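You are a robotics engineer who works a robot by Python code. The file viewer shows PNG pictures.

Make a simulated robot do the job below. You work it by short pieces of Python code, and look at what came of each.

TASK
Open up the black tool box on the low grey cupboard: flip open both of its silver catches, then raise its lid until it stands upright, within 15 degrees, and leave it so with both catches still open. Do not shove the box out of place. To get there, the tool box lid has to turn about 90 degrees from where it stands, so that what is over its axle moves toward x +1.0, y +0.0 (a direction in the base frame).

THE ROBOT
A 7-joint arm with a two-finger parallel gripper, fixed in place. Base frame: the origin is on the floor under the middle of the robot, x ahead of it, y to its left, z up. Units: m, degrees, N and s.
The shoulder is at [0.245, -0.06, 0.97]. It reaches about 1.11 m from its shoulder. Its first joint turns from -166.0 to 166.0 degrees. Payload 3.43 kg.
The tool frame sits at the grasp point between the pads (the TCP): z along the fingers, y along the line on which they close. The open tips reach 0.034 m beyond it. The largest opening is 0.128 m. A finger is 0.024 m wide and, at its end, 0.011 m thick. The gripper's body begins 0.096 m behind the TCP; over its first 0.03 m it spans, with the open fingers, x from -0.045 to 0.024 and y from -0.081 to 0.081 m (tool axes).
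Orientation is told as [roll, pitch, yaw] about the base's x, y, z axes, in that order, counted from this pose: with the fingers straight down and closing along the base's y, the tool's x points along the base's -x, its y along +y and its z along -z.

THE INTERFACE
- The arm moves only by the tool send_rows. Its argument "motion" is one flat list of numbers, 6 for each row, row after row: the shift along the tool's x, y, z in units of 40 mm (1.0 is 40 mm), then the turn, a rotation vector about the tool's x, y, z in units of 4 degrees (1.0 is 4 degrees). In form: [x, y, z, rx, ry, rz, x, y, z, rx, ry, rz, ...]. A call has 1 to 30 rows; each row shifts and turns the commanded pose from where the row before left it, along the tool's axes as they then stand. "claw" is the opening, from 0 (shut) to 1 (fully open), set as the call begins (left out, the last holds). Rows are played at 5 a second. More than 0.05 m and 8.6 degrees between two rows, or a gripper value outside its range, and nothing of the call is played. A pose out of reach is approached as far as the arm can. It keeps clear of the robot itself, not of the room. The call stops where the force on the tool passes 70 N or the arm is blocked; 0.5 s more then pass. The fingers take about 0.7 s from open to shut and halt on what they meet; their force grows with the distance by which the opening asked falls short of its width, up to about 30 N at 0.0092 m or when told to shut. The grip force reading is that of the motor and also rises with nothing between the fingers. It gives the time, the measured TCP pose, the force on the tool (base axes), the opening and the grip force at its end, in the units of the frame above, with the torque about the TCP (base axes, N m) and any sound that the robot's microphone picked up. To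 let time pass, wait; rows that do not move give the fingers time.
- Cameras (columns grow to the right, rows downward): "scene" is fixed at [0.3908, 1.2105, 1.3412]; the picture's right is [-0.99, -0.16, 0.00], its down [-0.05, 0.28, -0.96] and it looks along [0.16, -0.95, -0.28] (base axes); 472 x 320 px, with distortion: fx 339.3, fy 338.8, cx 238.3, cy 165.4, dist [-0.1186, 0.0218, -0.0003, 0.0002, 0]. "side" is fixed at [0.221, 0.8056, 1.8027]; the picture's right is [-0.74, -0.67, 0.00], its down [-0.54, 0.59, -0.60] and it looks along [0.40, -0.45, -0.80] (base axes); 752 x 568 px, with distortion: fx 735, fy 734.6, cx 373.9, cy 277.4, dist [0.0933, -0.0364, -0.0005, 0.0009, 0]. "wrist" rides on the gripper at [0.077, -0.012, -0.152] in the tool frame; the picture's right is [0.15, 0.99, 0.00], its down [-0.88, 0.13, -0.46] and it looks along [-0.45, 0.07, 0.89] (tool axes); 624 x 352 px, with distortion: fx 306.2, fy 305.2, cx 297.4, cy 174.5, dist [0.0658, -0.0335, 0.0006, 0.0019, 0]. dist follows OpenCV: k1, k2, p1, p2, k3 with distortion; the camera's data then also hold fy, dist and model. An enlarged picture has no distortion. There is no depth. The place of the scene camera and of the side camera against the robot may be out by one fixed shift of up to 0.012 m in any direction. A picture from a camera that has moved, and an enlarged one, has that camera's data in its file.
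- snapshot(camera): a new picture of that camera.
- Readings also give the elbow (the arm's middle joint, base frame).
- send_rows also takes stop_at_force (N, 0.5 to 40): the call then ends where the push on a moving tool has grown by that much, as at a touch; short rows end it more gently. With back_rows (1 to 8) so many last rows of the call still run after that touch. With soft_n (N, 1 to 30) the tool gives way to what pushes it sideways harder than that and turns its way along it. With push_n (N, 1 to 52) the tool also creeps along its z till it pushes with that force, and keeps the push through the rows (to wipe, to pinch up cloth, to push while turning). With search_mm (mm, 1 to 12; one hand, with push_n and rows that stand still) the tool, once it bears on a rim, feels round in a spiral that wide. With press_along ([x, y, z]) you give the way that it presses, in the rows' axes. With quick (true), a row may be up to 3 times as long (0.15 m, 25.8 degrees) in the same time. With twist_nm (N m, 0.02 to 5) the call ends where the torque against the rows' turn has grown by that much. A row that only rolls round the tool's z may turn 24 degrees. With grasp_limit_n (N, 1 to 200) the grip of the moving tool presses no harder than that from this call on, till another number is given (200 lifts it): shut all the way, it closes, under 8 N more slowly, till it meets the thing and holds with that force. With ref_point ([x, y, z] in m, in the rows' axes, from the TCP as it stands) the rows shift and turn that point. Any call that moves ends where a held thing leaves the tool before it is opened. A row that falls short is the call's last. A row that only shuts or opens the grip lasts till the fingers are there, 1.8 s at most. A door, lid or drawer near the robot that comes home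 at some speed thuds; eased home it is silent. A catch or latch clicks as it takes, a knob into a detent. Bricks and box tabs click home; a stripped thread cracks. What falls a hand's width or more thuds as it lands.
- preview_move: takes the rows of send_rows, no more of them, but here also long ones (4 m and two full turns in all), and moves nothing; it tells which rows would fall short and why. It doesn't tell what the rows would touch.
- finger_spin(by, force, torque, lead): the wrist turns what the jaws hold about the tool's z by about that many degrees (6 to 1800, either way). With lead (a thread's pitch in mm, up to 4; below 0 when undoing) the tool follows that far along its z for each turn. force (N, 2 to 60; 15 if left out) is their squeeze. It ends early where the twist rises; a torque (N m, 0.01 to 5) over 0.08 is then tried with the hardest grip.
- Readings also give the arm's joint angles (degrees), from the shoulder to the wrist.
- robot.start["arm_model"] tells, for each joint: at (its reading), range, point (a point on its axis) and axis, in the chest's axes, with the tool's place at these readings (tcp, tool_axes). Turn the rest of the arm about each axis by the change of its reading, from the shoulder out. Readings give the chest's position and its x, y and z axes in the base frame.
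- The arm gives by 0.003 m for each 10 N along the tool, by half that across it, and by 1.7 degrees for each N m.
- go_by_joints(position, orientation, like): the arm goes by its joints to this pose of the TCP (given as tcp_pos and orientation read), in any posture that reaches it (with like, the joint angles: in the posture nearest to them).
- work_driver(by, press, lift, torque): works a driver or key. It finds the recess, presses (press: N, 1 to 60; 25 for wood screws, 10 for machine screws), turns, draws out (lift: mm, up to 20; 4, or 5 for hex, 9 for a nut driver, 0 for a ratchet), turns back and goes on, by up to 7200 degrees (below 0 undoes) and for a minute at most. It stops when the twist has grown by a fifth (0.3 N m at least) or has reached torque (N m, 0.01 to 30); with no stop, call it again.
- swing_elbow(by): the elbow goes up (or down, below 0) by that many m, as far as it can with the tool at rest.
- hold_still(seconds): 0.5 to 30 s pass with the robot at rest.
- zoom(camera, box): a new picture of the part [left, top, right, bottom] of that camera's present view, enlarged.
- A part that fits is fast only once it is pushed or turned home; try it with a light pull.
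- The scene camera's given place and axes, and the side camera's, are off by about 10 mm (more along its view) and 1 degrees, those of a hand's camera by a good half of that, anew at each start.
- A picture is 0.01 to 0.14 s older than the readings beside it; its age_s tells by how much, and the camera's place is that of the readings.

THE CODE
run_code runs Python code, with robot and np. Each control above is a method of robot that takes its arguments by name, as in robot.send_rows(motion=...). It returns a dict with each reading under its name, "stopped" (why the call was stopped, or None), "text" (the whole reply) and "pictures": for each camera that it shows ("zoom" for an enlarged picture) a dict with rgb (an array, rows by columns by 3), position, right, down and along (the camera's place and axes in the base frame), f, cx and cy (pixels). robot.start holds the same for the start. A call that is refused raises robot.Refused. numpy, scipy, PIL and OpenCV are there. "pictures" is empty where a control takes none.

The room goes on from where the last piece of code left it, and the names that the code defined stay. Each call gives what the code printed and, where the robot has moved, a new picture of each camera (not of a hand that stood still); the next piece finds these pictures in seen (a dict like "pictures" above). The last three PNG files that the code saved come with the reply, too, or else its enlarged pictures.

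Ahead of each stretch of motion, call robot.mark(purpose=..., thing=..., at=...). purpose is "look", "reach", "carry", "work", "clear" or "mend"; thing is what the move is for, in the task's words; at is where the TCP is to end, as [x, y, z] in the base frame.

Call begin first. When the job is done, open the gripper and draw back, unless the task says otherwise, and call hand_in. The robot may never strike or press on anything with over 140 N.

Request:
begin()

```text
The code runs in /workdir/runs/start0.
time: 0.0
tcp_pos: [0.2278, 0.4332, 1.2942]
orientation: [0.1, 0.0, 0.0]
contact_force: [0.1, -0.9, 0.4]
moment: [0.0, 0.01, 0.02]
finger_gap: 0.1279
grip_force: 0.0
joint angles: [-99.6, 8.9, -6.3, 67.7, 0.9, 103.4, 92.5]
elbow: [0.2337, 0.0495, 1.4145]
chest position: [0.2584, -0.0016, 0.9663]
chest axes: [[0.9999, 0.0, -0.0136], [0.0, 1.0, 0.0], [0.0136, 0.0, 0.9999]]
at 0 s; pictures: scene, wrist, side
```

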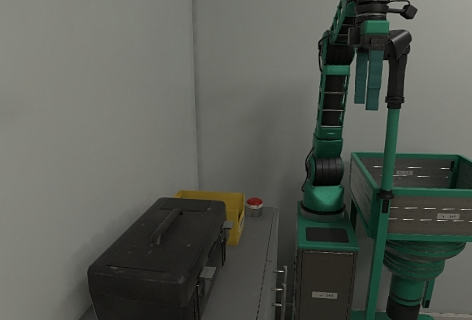

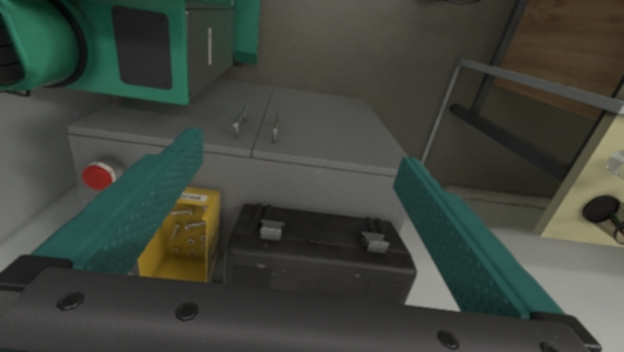

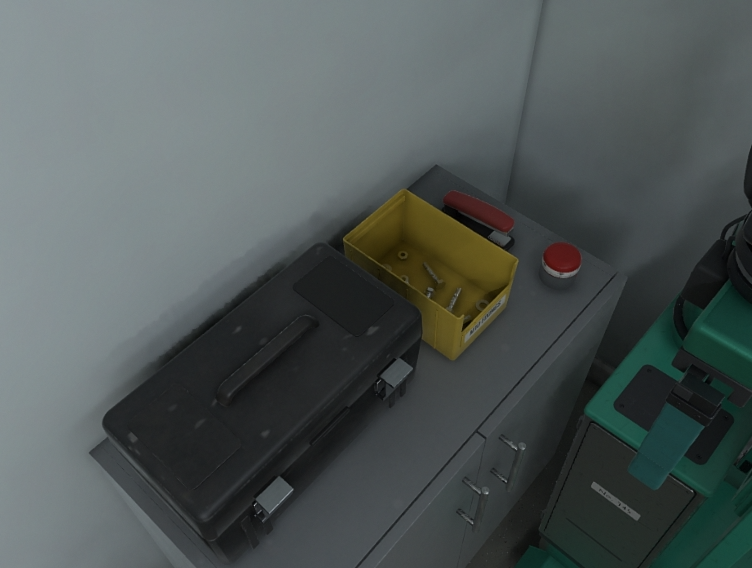

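```python
print(robot.start.keys())
print(robot.start['arm_model'])
for k,v in robot.start['pictures'].items():
    print(k,{a:(b if a!='rgb' else b.shape) for a,b in v.items()})
z1=robot.zoom(camera='side',box=[225,455,325,555])
z2=robot.zoom(camera='side',box=[350,335,440,425])
z3=robot.zoom(camera='scene',box=[165,200,265,320])
```

```text
dict_keys(['stopped', 'text', 'time', 'tcp_pos', 'orientation', 'contact_force', 'moment', 'finger_gap', 'grip_force', 'joint angles', 'elbow', 'chest position', 'chest axes', 'pictures', 'arm_model'])
{'at': [-99.65, 8.86, -6.25, 67.7, 0.95, 103.44, 92.54], 'range': [[-164.0, 164.0], [-84.0, 118.0], [-147.0, 147.0], [2.0, 147.0], [-84.0, 84.0], [-115.0, 115.0], [-172.0, 172.0]], 'point': [[-0.0112, -0.06, -0.1465], [-0.0132, -0.06, 0.0035], [-0.0186, -0.0393, 0.1385], [-0.0334, 0.05, 0.4472], [-0.055, 0.3488, 0.5614], [-0.0592, 0.4326, 0.5815], [-0.0574, 0.4327, 0.5115]], 'axis': [[0.0136, 0.0, -0.9999], [-0.9858, -0.1676, -0.0134], [-0.0393, 0.1518, 0.9876], [-0.9977, -0.0604, -0.0304], [0.0154, 0.2339, -0.9721], [-0.9987, -0.0444, -0.0265], [0.0265, 0.0018, -0.9996]], 'slides': [False, False, False, False, False, False, False], 'tcp': [-0.0526, 0.4331, 0.3306], 'tool_axes': [[-0.9996, 0.0, -0.0265], [0.0, 1.0, 0.0018], [0.0265, 0.0018, -0.9996]]}
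scene {'position': array([0.3908, 1.2105, 1.3412]), 'right': array([-0.9866, -0.1629,  0.    ]), 'down': array([-0.0458,  0.277 , -0.9598]), 'along': array([ 0.1564, -0.9469, -0.2808]), 'f': 339.3, 'cx': 238.3, 'cy': 165.4, 'fy': 338.8, 'dist': array([-0.1186,  0.0218, -0.0003,  0.0002,  0.    ]), 'model': 'radial', 'age_s': 0.125, 'rgb': (320, 472, 3)}
wrist {'position': array([0.1513, 0.4234, 1.4479]), 'right': array([-0.1466,  0.9892,  0.0014]), 'down': array([0.8804, 0.1298, 0.4561]), 'along': array([ 0.4509,  0.0682, -0.89  ]), 'f': 306.2, 'cx': 297.4, 'cy': 174.5, 'fy': 305.2, 'dist': array([ 0.0658, -0.0335,  0.0006,  0.0019,  0.    ]), 'model': 'radial', 'age_s': 0.117, 'rgb': (352, 624, 3)}
side {'position': array([0.221 , 0.8056, 1.8027]), 'right': array([-0.7424, -0.67  ,  0.    ]), 'down': array([-0.5355,  0.5934, -0.6009]), 'along': array([ 0.4026, -0.4461, -0.7994]), 'f': 735.0, 'cx': 373.9, 'cy': 277.4, 'fy': 734.6, 'dist': array([ 0.0933, -0.0364, -0.0005,  0.0009,  0.    ]), 'model': 'radial', 'age_s': 0.115, 'rgb': (568, 752, 3)}
at 0 s; pictures: 002_zoom.png, 003_zoom.png, 004_zoom.png
```

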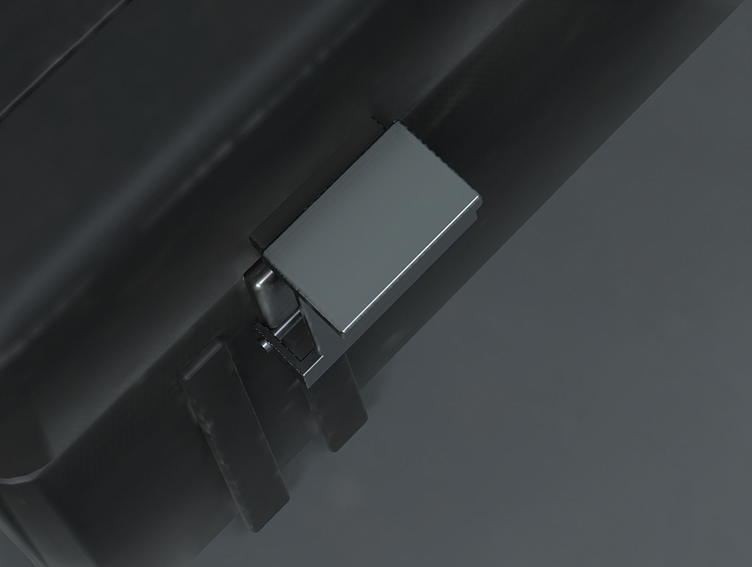

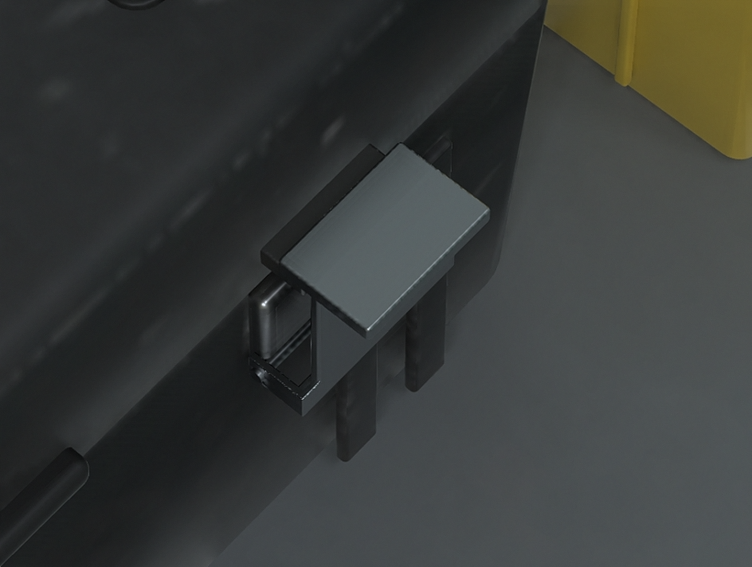

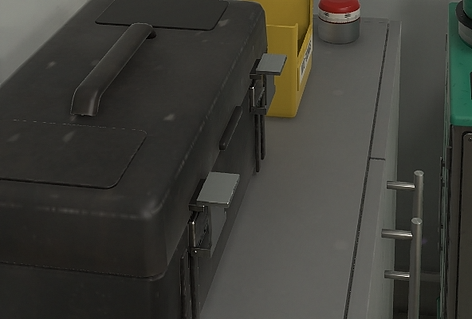

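```python
from PIL import Image
import cv2
def show(p,name,scale=1,gamma=0.6):
    im=p['rgb'].astype(float)/255
    im=(im**gamma*255).clip(0,255).astype(np.uint8)
    if scale!=1: im=cv2.resize(im,None,fx=scale,fy=scale,interpolation=cv2.INTER_CUBIC)
    Image.fromarray(im).save(name)
z4=robot.zoom(camera='scene',box=[180,255,239,305])
z5=robot.zoom(camera='scene',box=[200,210,259,255])
z6=robot.zoom(camera='wrist',box=[215,190,425,310])
show(z4['pictures']['zoom'],'a.png',2);show(z5['pictures']['zoom'],'b.png',2);show(z6['pictures']['zoom'],'c.png',2)
for z in (z1,z2,z3,z4,z5,z6):
    print({a:(b if a!='rgb' else b.shape) for a,b in z['pictures']['zoom'].items()})
```

```text
{'position': array([0.221 , 0.8056, 1.8027]), 'right': array([-0.7424, -0.67  ,  0.    ]), 'down': array([-0.5355,  0.5934, -0.6009]), 'along': array([ 0.4026, -0.4461, -0.7994]), 'f': 4247.2, 'cx': 942.6, 'cy': -1018.8, 'age_s': 0.115, 'rgb': (567, 752, 3)}
{'position': array([0.221 , 0.8056, 1.8027]), 'right': array([-0.7424, -0.67  ,  0.    ]), 'down': array([-0.5355,  0.5934, -0.6009]), 'along': array([ 0.4026, -0.4461, -0.7994]), 'f': 4652.2, 'cx': 242.7, 'cy': -364.3, 'age_s': 0.115, 'rgb': (567, 752, 3)}
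{'position': array([0.3908, 1.2105, 1.3412]), 'right': array([-0.9866, -0.1629,  0.    ]), 'down': array([-0.0458,  0.277 , -0.9598]), 'along': array([ 0.1564, -0.9469, -0.2808]), 'f': 865.1, 'cx': 297.4, 'cy': -88.6, 'age_s': 0.125, 'rgb': (319, 472, 3)}
{'position': array([0.3908, 1.2105, 1.3412]), 'right': array([-0.9866, -0.1629,  0.    ]), 'down': array([-0.0458,  0.277 , -0.9598]), 'along': array([ 0.1564, -0.9469, -0.2808]), 'f': 2048.9, 'cx': 414.0, 'cy': -546.8, 'age_s': 0.125, 'rgb': (319, 472, 3)}
{'position': array([0.3908, 1.2105, 1.3412]), 'right': array([-0.9866, -0.1629,  0.    ]), 'down': array([-0.0458,  0.277 , -0.9598]), 'along': array([ 0.1564, -0.9469, -0.2808]), 'f': 2361.9, 'cx': 297.9, 'cy': -312.1, 'age_s': 0.125, 'rgb': (319, 472, 3)}
{'position': array([0.1513, 0.4234, 1.4479]), 'right': array([-0.1466,  0.9892,  0.0014]), 'down': array([0.8804, 0.1298, 0.4561]), 'along': array([ 0.4509,  0.0682, -0.89  ]), 'f': 902.4, 'cx': 247.3, 'cy': -45.4, 'age_s': 0.117, 'rgb': (350, 624, 3)}
at 0 s; pictures: a.png, b.png, c.png
```

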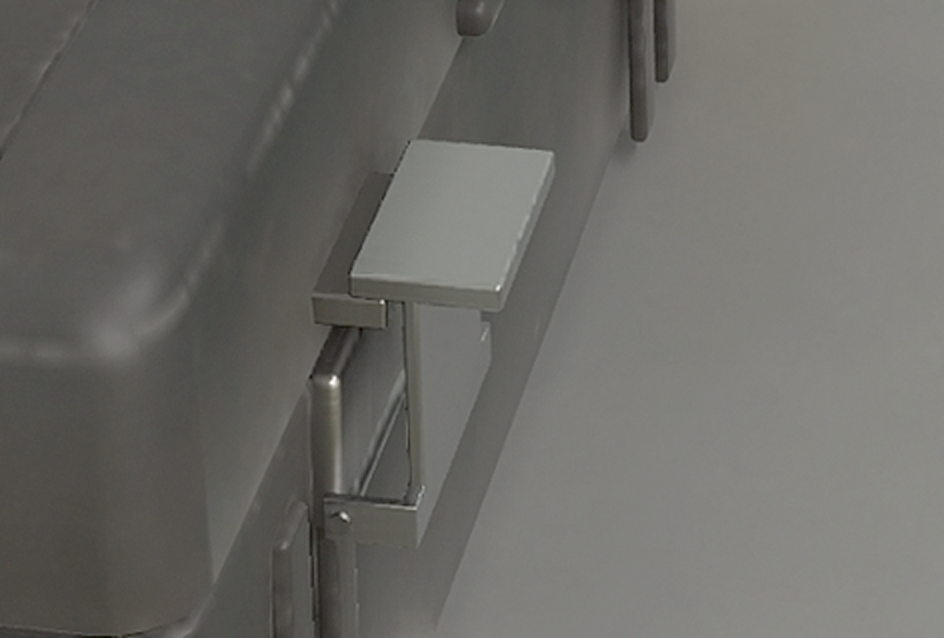

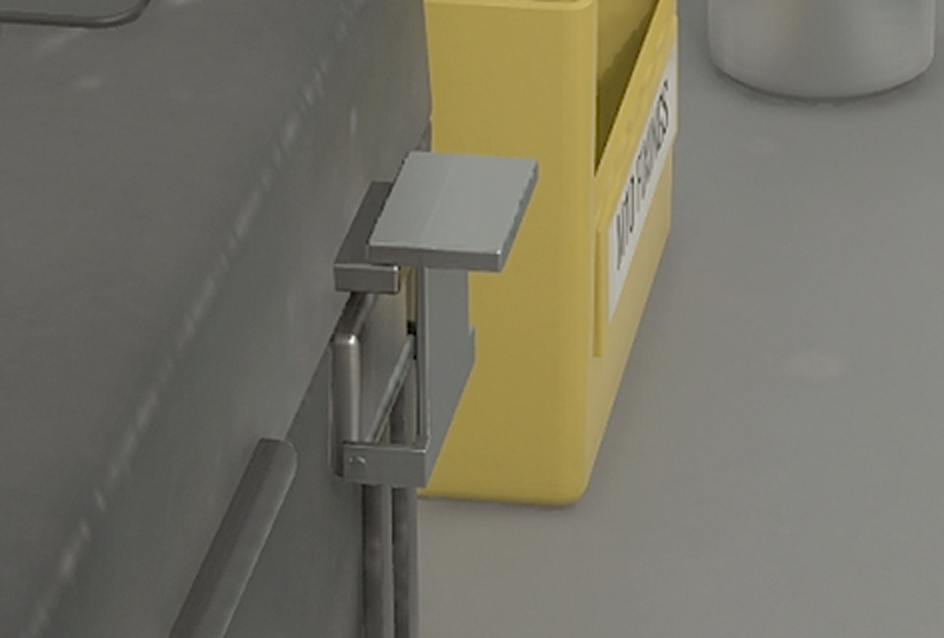

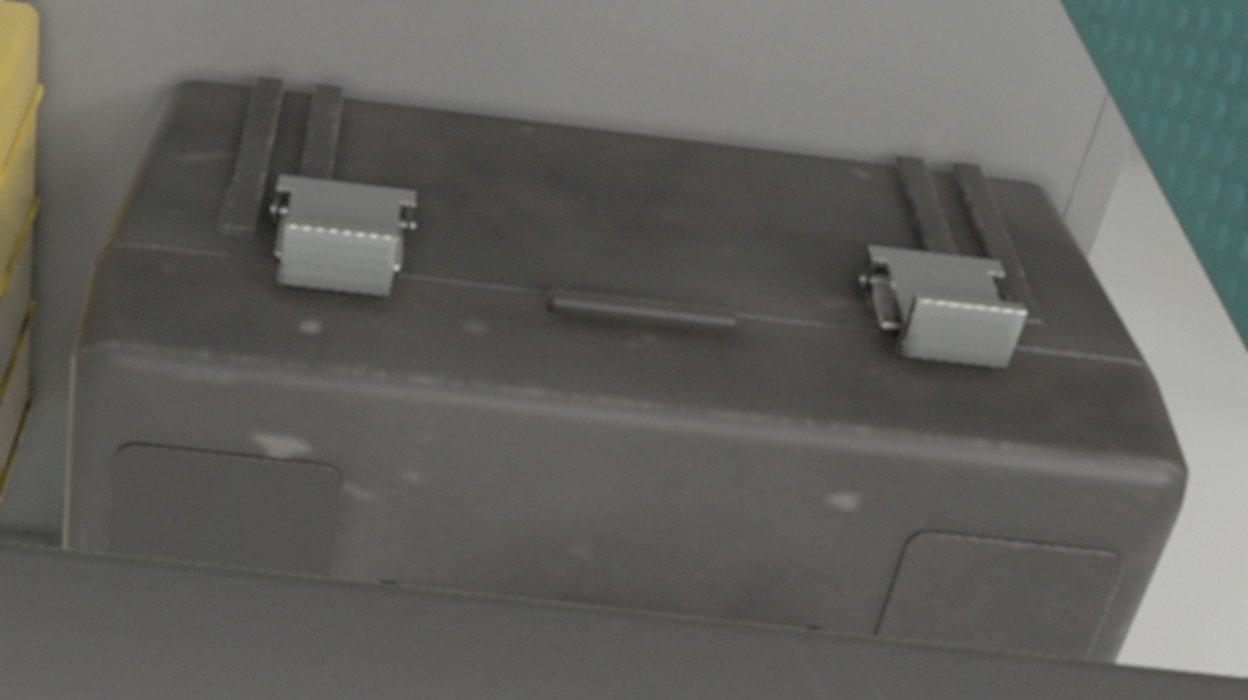

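```python
def ray(p,uv):
    u,v=uv
    if 'dist' in p and p.get('dist') is not None:
        K=np.array([[p['f'],0,p['cx']],[0,p.get('fy',p['f']),p['cy']],[0,0,1]])
        x,y=cv2.undistortPoints(np.array([[[u,v]]],float),K,np.array(p['dist']))[0,0]
    else:
        x,y=(u-p['cx'])/p['f'],(v-p['cy'])/p['f']
    d=p['along']+x*p['right']+y*p['down']
    return np.array(p['position']),d/np.linalg.norm(d)
def tri(*obs):
    A=np.zeros((3,3));b=np.zeros(3);R=[ray(*o) for o in obs]
    for o,d in R:
        M=np.eye(3)-np.outer(d,d);A+=M;b+=M@o
    X=np.linalg.solve(A,b)
    return X,[round(float(np.linalg.norm(np.cross(X-o,d))),4) for o,d in R]
def proj(p,X):
    d=np.array(X)-p['position'];x,y,z=d@p['right'],d@p['down'],d@p['along']
    x/=z;y/=z
    if 'dist' in p:
        k1,k2,p1,p2,k3=p['dist'];r=x*x+y*y;s=1+k1*r+k2*r*r+k3*r**3
        x,y=x*s+2*p1*x*y+p2*(r+2*x*x),y*s+p1*(r+2*y*y)+2*p2*x*y
    return np.array([p['cx']+p['f']*x,p['cy']+p.get('fy',p['f'])*y])
def onplane(p,uv,ax,val):
    o,d=ray(p,uv);return o+d*(val-o[ax])/d[ax]
Z=lambda z:z['pictures']['zoom']
h=lambda uv:((uv[0]+.5)/2-.5,(uv[1]+.5)/2-.5)
np.set_printoptions(precision=4,suppress=True)
A=[((263,254),(351,274),(1007,366)),((398,121),(412,140),(901,356)),((481,196),(555,151),(918,299)),((343,333),(500,289),(1026,311))]
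B=[((279,261),(369,247),(389,295)),((401,143),(409,152),(279,284)),((490,209),(538,160),(288,226)),((366,331),(501,254),(397,236))]
for L,s,c in ((A,z1,z4),(B,z2,z5)):
    for a,b,w in L:
        print(tri((Z(s),a),(Z(c),h(b)),(Z(z6),h(w))), tri((Z(s),a),(Z(c),h(b))),tri((Z(c),h(b)),(Z(z6),h(w)))[0],tri((Z(s),a),(Z(z6),h(w)))[0])
print('pivot',tri((Z(z1),(266,346)),(Z(z4),h((340,518)))),tri((Z(z2),(260,378)),(Z(z5),h((358,462)))))
z7=robot.zoom(camera='side',box=[70,220,470,568])
z8=robot.zoom(camera='scene',box=[70,180,280,320])
show(Z(z7),'a.png',2);show(Z(z8),'b.png',3)
```

```text
(array([0.5491, 0.6666, 0.9509]), [0.0134, 0.0081, 0.0061]) (array([0.5481, 0.6645, 0.9452]), [0.0105, 0.0105]) [0.5569 0.6683 0.9511] [0.5363 0.6635 0.966 ]
(array([0.5494, 0.6284, 0.9509]), [0.0137, 0.008, 0.0066]) (array([0.5484, 0.6258, 0.9448]), [0.0105, 0.0105]) [0.5575 0.6299 0.9509] [0.5359 0.626  0.9675]
(array([0.5248, 0.628 , 0.9508]), [0.0136, 0.0083, 0.006]) (array([0.5238, 0.6253, 0.9449]), [0.0106, 0.0106]) [0.5327 0.6295 0.9508] [0.512  0.6257 0.9666]
(array([0.5248, 0.6666, 0.9507]), [0.0133, 0.0082, 0.0058]) (array([0.5238, 0.6645, 0.9452]), [0.0105, 0.0105]) [0.5325 0.6682 0.9508] [0.5129 0.6637 0.9651]
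(array([0.5505, 0.4463, 0.9488]), [0.0138, 0.0083, 0.0066]) (array([0.5502, 0.4408, 0.9412]), [0.0105, 0.0105]) [0.5591 0.4473 0.9481] [0.5327 0.4499 0.9726]
(array([0.5505, 0.4081, 0.9496]), [0.0143, 0.0087, 0.0067]) (array([0.5502, 0.4019, 0.9417]), [0.011, 0.011]) [0.5594 0.4088 0.9487] [0.531  0.4137 0.9758]
(array([0.5256, 0.4084, 0.9501]), [0.0142, 0.0087, 0.0064]) (array([0.5253, 0.4015, 0.9418]), [0.0109, 0.0109]) [0.5342 0.4095 0.9491] [0.5069 0.4141 0.9767]
(array([0.526 , 0.446 , 0.9487]), [0.0135, 0.0085, 0.0059]) (array([0.5254, 0.4412, 0.942 ]), [0.0106, 0.0106]) [0.5342 0.4468 0.948 ] [0.5096 0.4495 0.971 ]
pivot (array([0.5488, 0.6708, 0.9038]), [0.0113, 0.0113]) (array([0.5502, 0.4478, 0.9006]), [0.0117, 0.0117])
at 0 s; pictures: a.png, b.png
```

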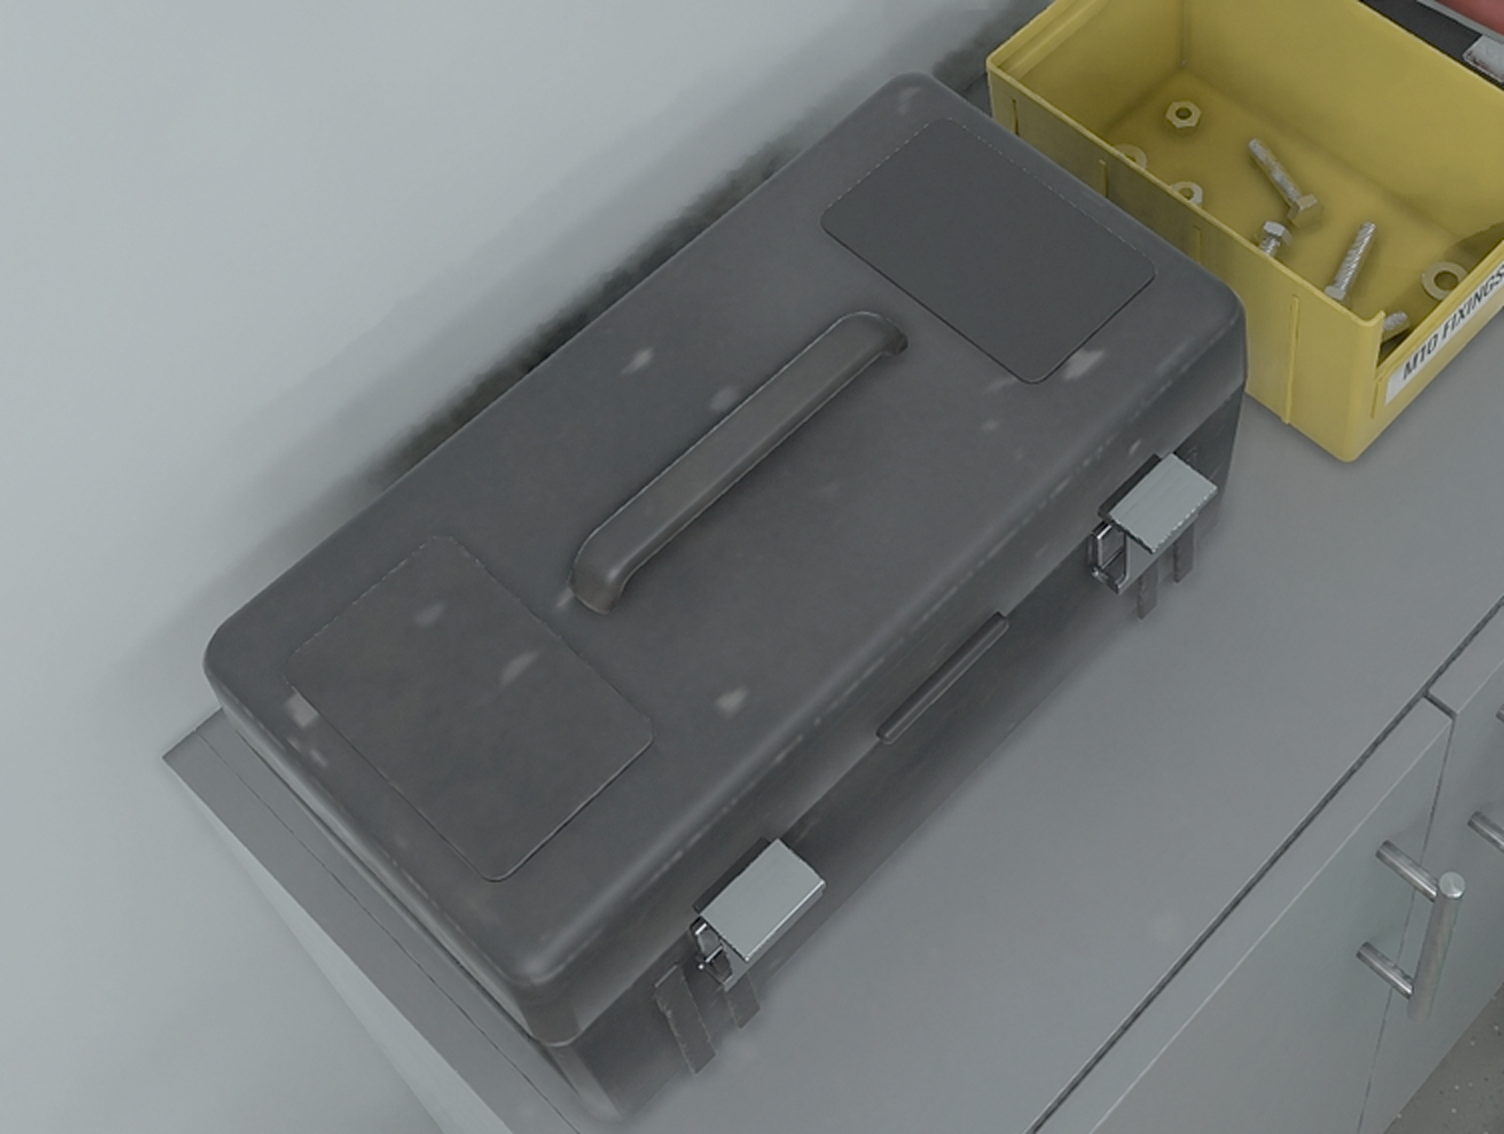

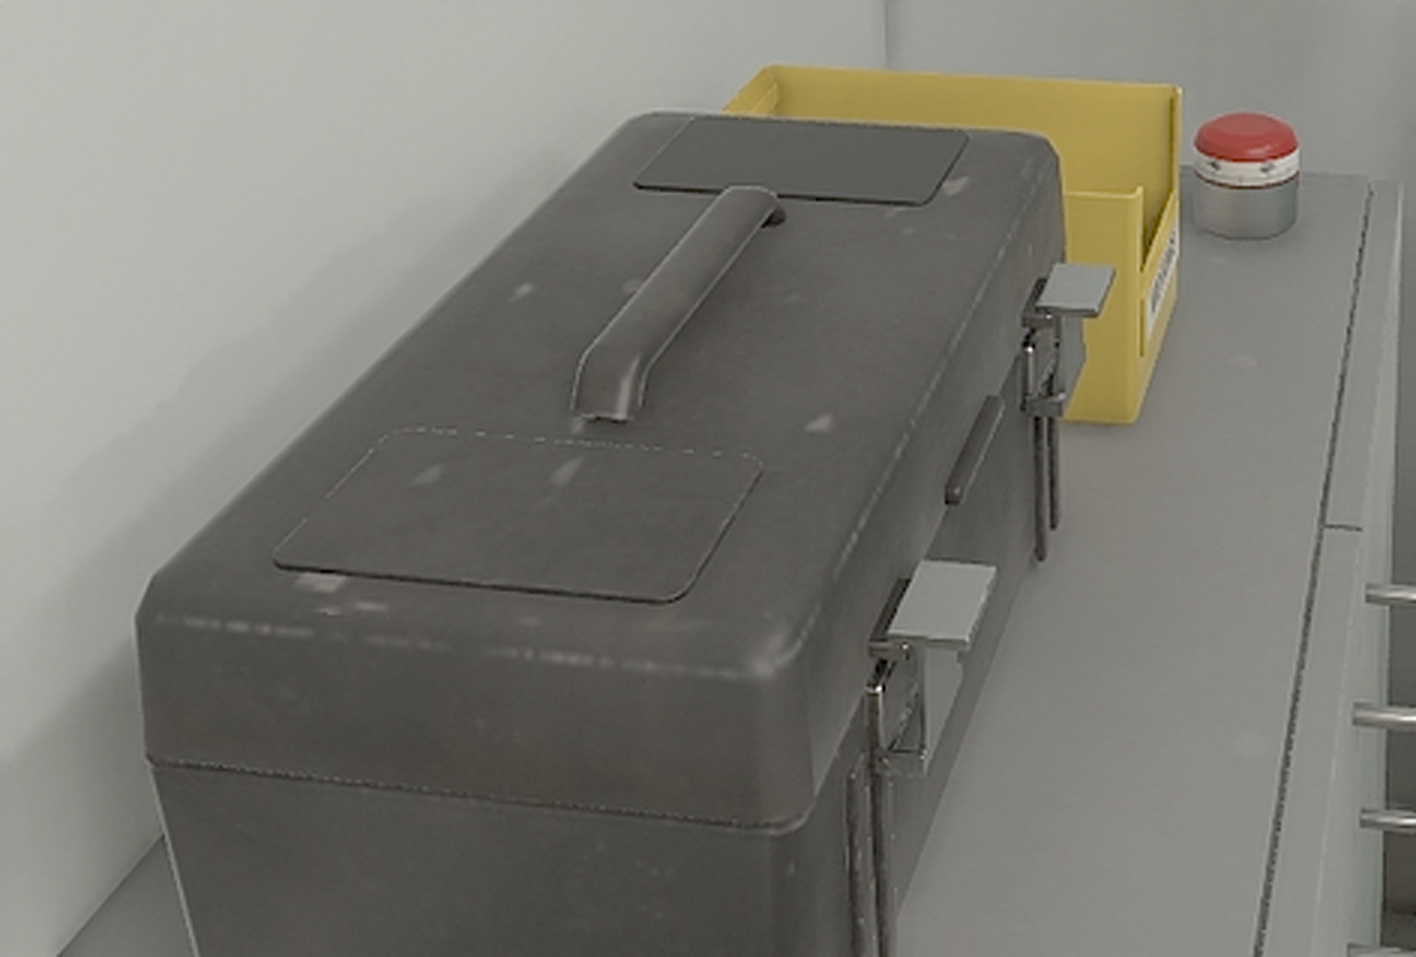

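```python
f1=robot.zoom(camera='side',box=[600,360,752,500])
f2=robot.zoom(camera='scene',box=[325,45,415,120])
f3=robot.zoom(camera='wrist',box=[130,100,480,260])
show(Z(f1),'a.png',2);show(Z(f2),'b.png',3);show(Z(f3),'c.png',2)
```

```text
at 0 s; pictures: a.png, b.png, c.png
```

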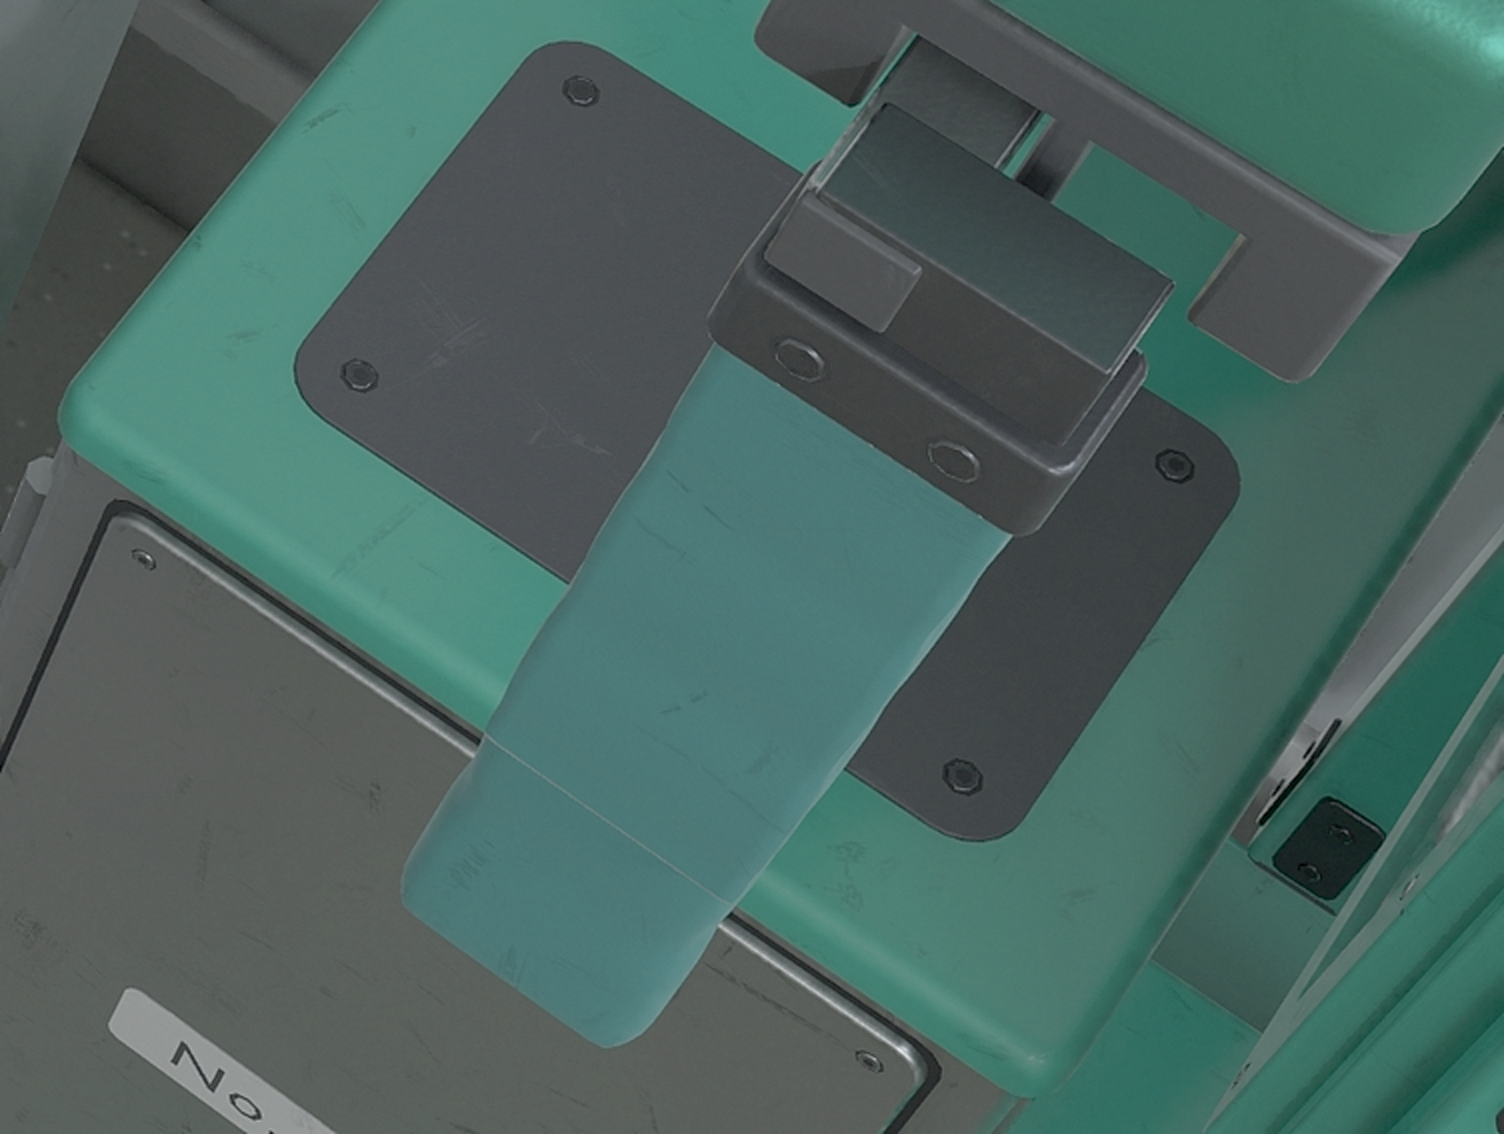

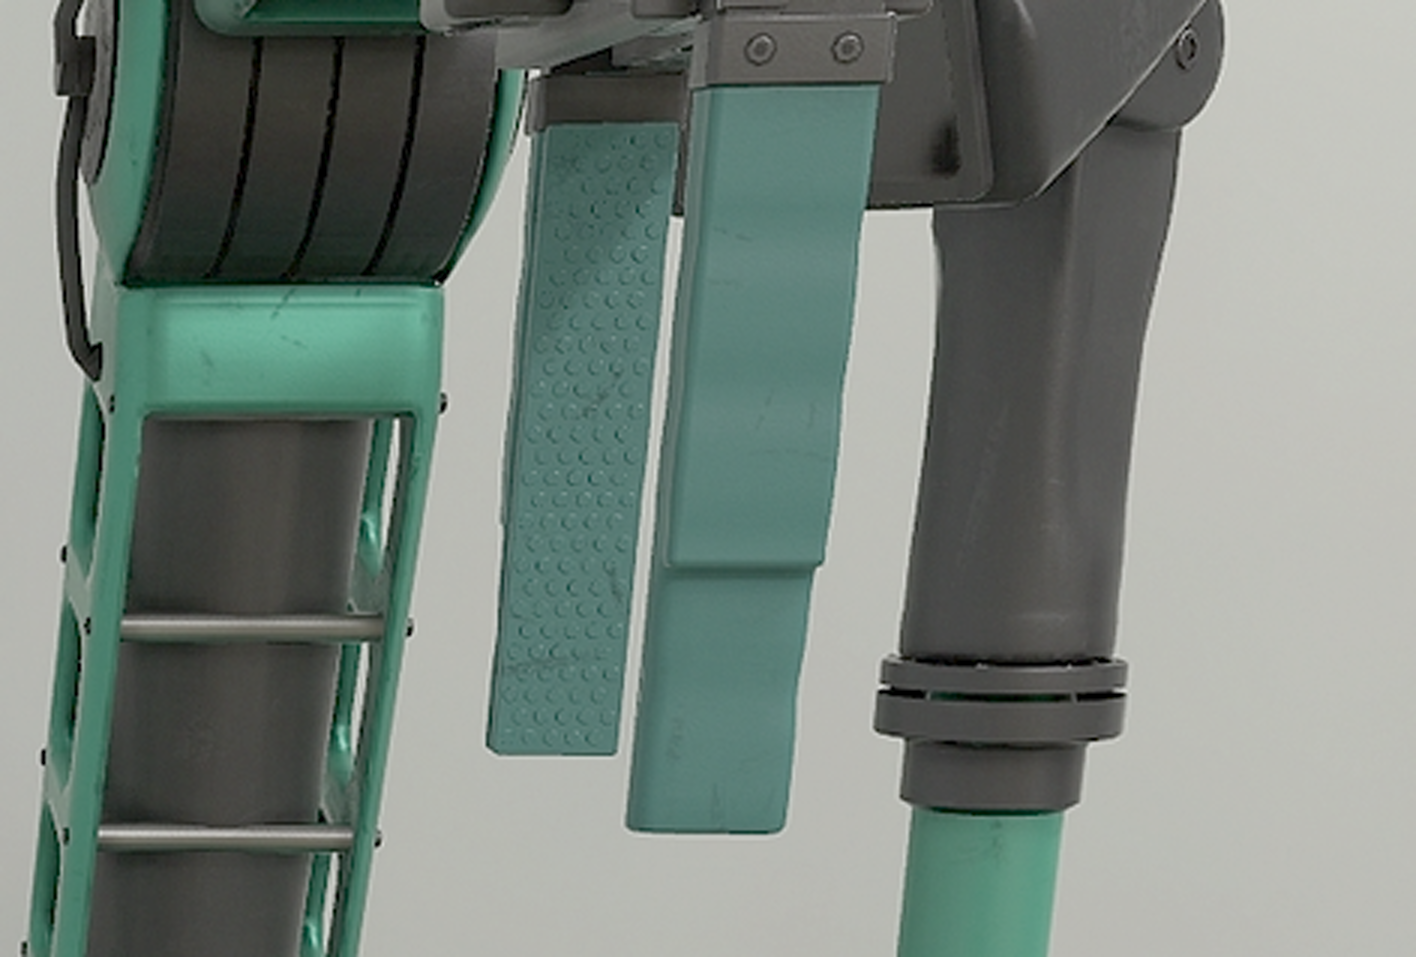

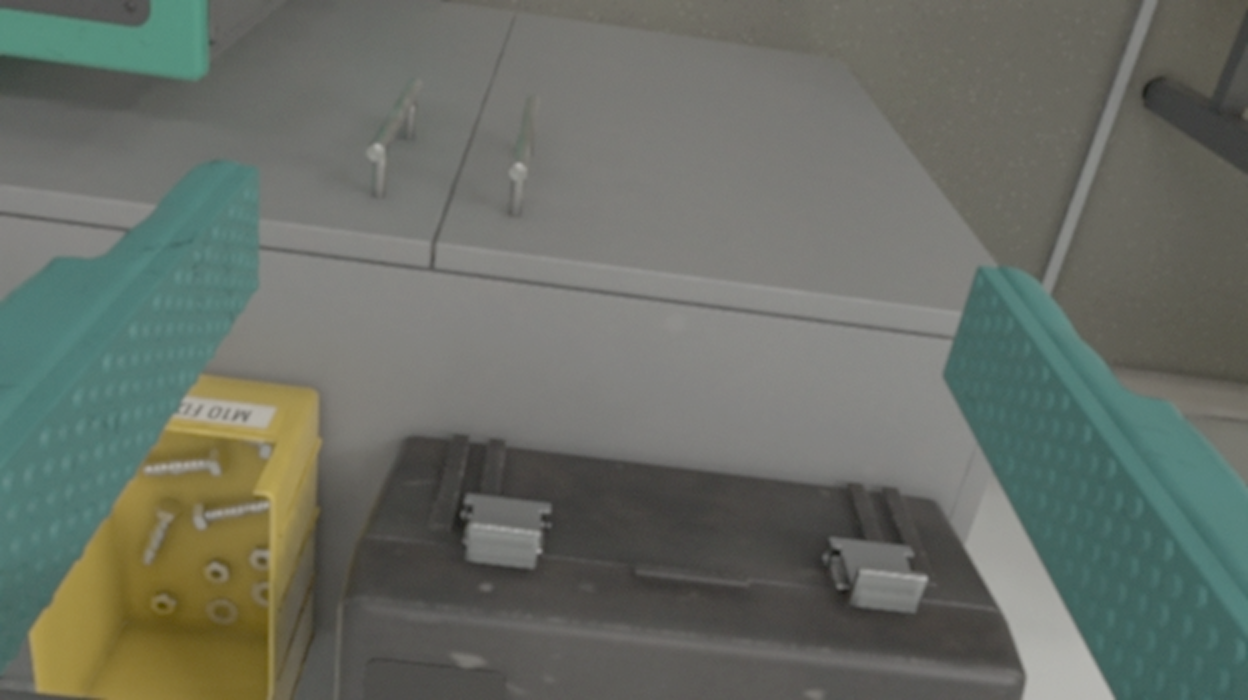

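```python
from scipy.spatial.transform import Rotation as Rot
from scipy.optimize import least_squares
R0=np.diag([-1.,1,-1])
def Rof(r): return Rot.from_euler('xyz',r['orientation'],degrees=True).as_matrix()@R0
def ori(R): return Rot.from_matrix(R@R0.T).as_euler('xyz',degrees=True)
t3=lambda uv:((uv[0]+.5)/3-.5,(uv[1]+.5)/3-.5)
S=robot.start;Rs=Rof(S);Ps=np.array(S['tcp_pos'])
T=lambda *v:Ps+Rs@np.array(v)
known=[('wrist',Z(f3),h((257,168)),T(.012,-.064,.034)),('wrist',Z(f3),h((258,288)),T(-.012,-.064,.034)),
('wrist',Z(f3),h((977,266)),T(.012,.064,.034)),('wrist',Z(f3),h((944,376)),T(-.012,.064,.034)),
('scene',Z(f2),t3((497,755)),T(-.012,-.064,.034)),('scene',Z(f2),t3((616,755)),T(.012,-.064,.034)),
('scene',Z(f2),t3((636,833)),T(-.012,.075,.034)),('scene',Z(f2),t3((785,833)),T(.012,.075,.034)),
('side',Z(f1),h((402,905)),T(-.012,.075,.034)),('side',Z(f1),h((610,1052)),T(.012,.075,.034))]
for c,p,uv,X in known: print(c,np.array(uv),proj(p,X))
ties={}
for nm,L,s,c in (('A',A,z1,z4),('B',B,z2,z5)):
    for i,(a,b,w) in enumerate(L): ties[nm+str(i)]=[('side',Z(s),a),('scene',Z(c),h(b)),('wrist',Z(z6),h(w))]
ties['pivA']=[('side',Z(z1),(266,346)),('scene',Z(z4),h((340,518)))]
ties['pivB']=[('side',Z(z2),(260,378)),('scene',Z(z5),h((358,462)))]
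ties['h1']=[('side',Z(z7),h((1451,884))),('wrist',Z(f3),h((518,172))),('scene',Z(z3),(416,220))]
ties['h2']=[('side',S['pictures']['side'],(522,445)),('wrist',Z(f3),h((376,152))),('scene',Z(z3),(419,172))]
ties['gap']=[('side',Z(z7),h((1426,694))),('wrist',Z(f3),h((433,267))),('scene',Z(z8),t3((1324,525)))]
ties['bin']=[('side',Z(z7),h((1380,315))),('wrist',Z(f3),h((257,491))),('scene',Z(z8),t3((1140,186)))]
ties['s1']=[('side',Z(z7),h((731,699))),('wrist',Z(z6),h((843,499))),('scene',Z(z8),t3((820,423)))]
ties['s2']=[('side',Z(z7),h((1082,363))),('wrist',Z(z6),h((281,444))),('scene',Z(z8),t3((955,186)))]
ties['s3']=[('side',Z(z7),h((639,360))),('scene',Z(z8),t3((522,291)))]
ties['s4']=[('side',Z(z7),h((518,665))),('scene',Z(z8),t3((567,471)))]
ties['s5']=[('side',Z(z7),h((430,614))),('scene',Z(z8),t3((429,475)))]
ties['s6']=[('side',Z(z7),h((302,711))),('scene',Z(z8),t3((322,581)))]
ties['lipA']=[('side',Z(z7),h((884,737))),('wrist',Z(z6),h((735,321))),('scene',Z(z8),t3((954,492)))]
ties['lipB']=[('side',Z(z7),h((1003,617))),('wrist',Z(z6),h((551,302))),('scene',Z(z8),t3((997,398)))]
cams=['scene','side','wrist']
def corr(p,q):
    C=np.array([p['right'],p['down'],p['along']]).T
    C2=C@Rot.from_rotvec(q[3:]).as_matrix()
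    d=dict(p);d['position']=p['position']+C@q[:3];d['right'],d['down'],d['along']=C2.T
    return d
def solve():
    names=list(ties)
    x0=np.concatenate([np.zeros(18)]+[tri(*[(p,uv) for c,p,uv in ties[n]])[0] for n in names])
    def e(c,p,uv,X,Q,s):
        pp=corr(p,Q[c]);dep=(X-pp['position'])@pp['along']
        return (proj(pp,X)-uv)/p['f']*dep/s
    def res(x):
        Q={c:x[6*i:6*i+6] for i,c in enumerate(cams)};P={n:x[18+3*i:21+3*i] for i,n in enumerate(names)}
        r=[]
        for c in cams:
            k=.55 if c=='wrist' else 1
            r+=list(Q[c][:3]/(.009*k))+list(Q[c][3:]/np.radians(.8*k))
        for c,p,uv,X in known: r+=list(e(c,p,uv,X,Q,.001))
        for n in names:
            for c,p,uv in ties[n]: r+=list(e(c,p,uv,P[n],Q,.0006 if n[0] in 'AB' else .0012))
        for i in range(4): r.append((P['A%d'%i][2]-P['B%d'%i][2])/.0005)
        return np.array(r)
    s=least_squares(res,x0);x=s.x
    cov=np.linalg.inv(s.jac.T@s.jac)
    Q={c:x[6*i:6*i+6] for i,c in enumerate(cams)};P={n:x[18+3*i:21+3*i] for i,n in enumerate(names)}
    print('cost',s.cost,len(s.fun)-len(x),'sd',np.sqrt(np.diag(cov))[18:21])
    for c in cams: print(c,Q[c][:3],np.degrees(Q[c][3:]))
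    for n in names: print(n,P[n])
    return Q,P
Q,P=solve()
```

```text
wrist [128.25  83.75] [117.0159  61.6   ]
wrist [128.75 143.75] [117.1193 124.8398]
wrist [488.25 132.75] [474.6278 112.1852]
wrist [471.75 187.75] [456.4636 170.2955]
scene [165.3333 251.3333] [178.3999 250.346 ]
scene [205.     251.3333] [220.8122 251.0236]
scene [211.6667 277.3333] [228.3011 278.1054]
scene [261.3333 277.3333] [279.4557 279.0759]
side [200.75 452.25] [150.2798 399.9938]
side [304.75 525.75] [262.0445 481.1293]
cost 12.454241089539346 78 sd [0.0032 0.0025 0.0034]
scene [ 0.0019  0.004  -0.0081] [ 0.1303  0.2535 -0.1235]
side [-0.0001 -0.0057  0.0046] [ 0.2597 -0.5502  0.3308]
wrist [-0.0036 -0.0066  0.0016] [ 0.1713 -0.2821  0.0193]
A0 [0.5544 0.662  0.9412]
A1 [0.5546 0.6234 0.9417]
A2 [0.5293 0.6231 0.9419]
A3 [0.5297 0.6621 0.9411]
B0 [0.5548 0.4396 0.941 ]
B1 [0.5548 0.401  0.9418]
B2 [0.5295 0.4013 0.9421]
B3 [0.5299 0.4395 0.941 ]
pivA [0.5553 0.6685 0.8995]
pivB [0.5551 0.4463 0.8995]
h1 [0.387  0.3988 0.7557]
h2 [0.3866 0.3068 0.7568]
gap [0.4419 0.3534 0.7994]
bin [0.5384 0.2785 0.9246]
s1 [0.5927 0.6048 0.9768]
s2 [0.5954 0.4091 0.9771]
s3 [0.7318 0.5277 0.9761]
s4 [0.6615 0.6489 0.9786]
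s5 [0.7034 0.6574 0.978 ]
s6 [0.7083 0.7138 0.9762]
lipA [0.5579 0.565  0.9306]
lipB [0.5584 0.4976 0.9311]
at 0 s; pictures: none, as the robot has not moved
```

```python
cs=lambda z:corr(Z(z),Q['side']); cc=lambda z:corr(Z(z),Q['scene']); cw=lambda z:corr(Z(z),Q['wrist'])
print('seam', onplane(cc(z8),t3((148,760)),2,.928),onplane(cc(z8),t3((780,830)),2,.928),onplane(cc(z8),t3((480,797)),2,.928),onplane(cs(z7),h((555,1045)),2,.928))
print('seam front',onplane(cw(z6),h((200,253)),2,.928),onplane(cw(z6),h((1100,356)),2,.928),onplane(cs(z7),h((830,790)),2,.928))
print('cupboard back corner',onplane(cs(z7),h((163,757)),2,.80), onplane(corr(S['pictures']['side'],Q['side']),(437,165),2,.8))
for nm,uv in dict(ledge_back_top=(313,295),ledge_front_top=(385,301),ledge_front_bot=(385,327),plate_bot_front=(500,307),plate_bot_back=(351,294),stem_top=(415,303),stem_bot=(420,490),foot=(416,546),piv=(340,518)).items():
    print(nm,onplane(cc(z4),h(uv),1,.662 if nm not in('foot','piv') else .667))
g1=robot.zoom(camera='side',box=[200,300,335,415])
g2=robot.zoom(camera='scene',box=[135,200,200,250])
g3=robot.zoom(camera='side',box=[70,380,250,560])
show(Z(g1),'a.png',2,.5);show(Z(g2),'b.png',3,.5);show(Z(g3),'c.png',2,.5)
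```

```text
seam [0.7539 0.7382 0.928 ] [0.565  0.7367 0.928 ] [0.6525 0.7375 0.928 ] [0.5631 0.7269 0.928 ]
seam front [0.5569 0.3715 0.928 ] [0.5555 0.701  0.928 ] [0.559  0.5937 0.928 ]
cupboard back corner [0.8392 0.75   0.8   ] [ 0.8363 -0.0391  0.8   ]
ledge_back_top [0.561  0.662  0.9366]
ledge_front_top [0.5489 0.662  0.9368]
ledge_front_bot [0.5491 0.662  0.9319]
plate_bot_front [0.5298 0.662  0.9379]
plate_bot_back [0.5546 0.662  0.9375]
stem_top [0.5439 0.662  0.937 ]
stem_bot [0.544  0.662  0.9015]
foot [0.5435 0.667  0.8945]
piv [0.5562 0.667  0.8983]
at 0 s; pictures: a.png, b.png, c.png
```

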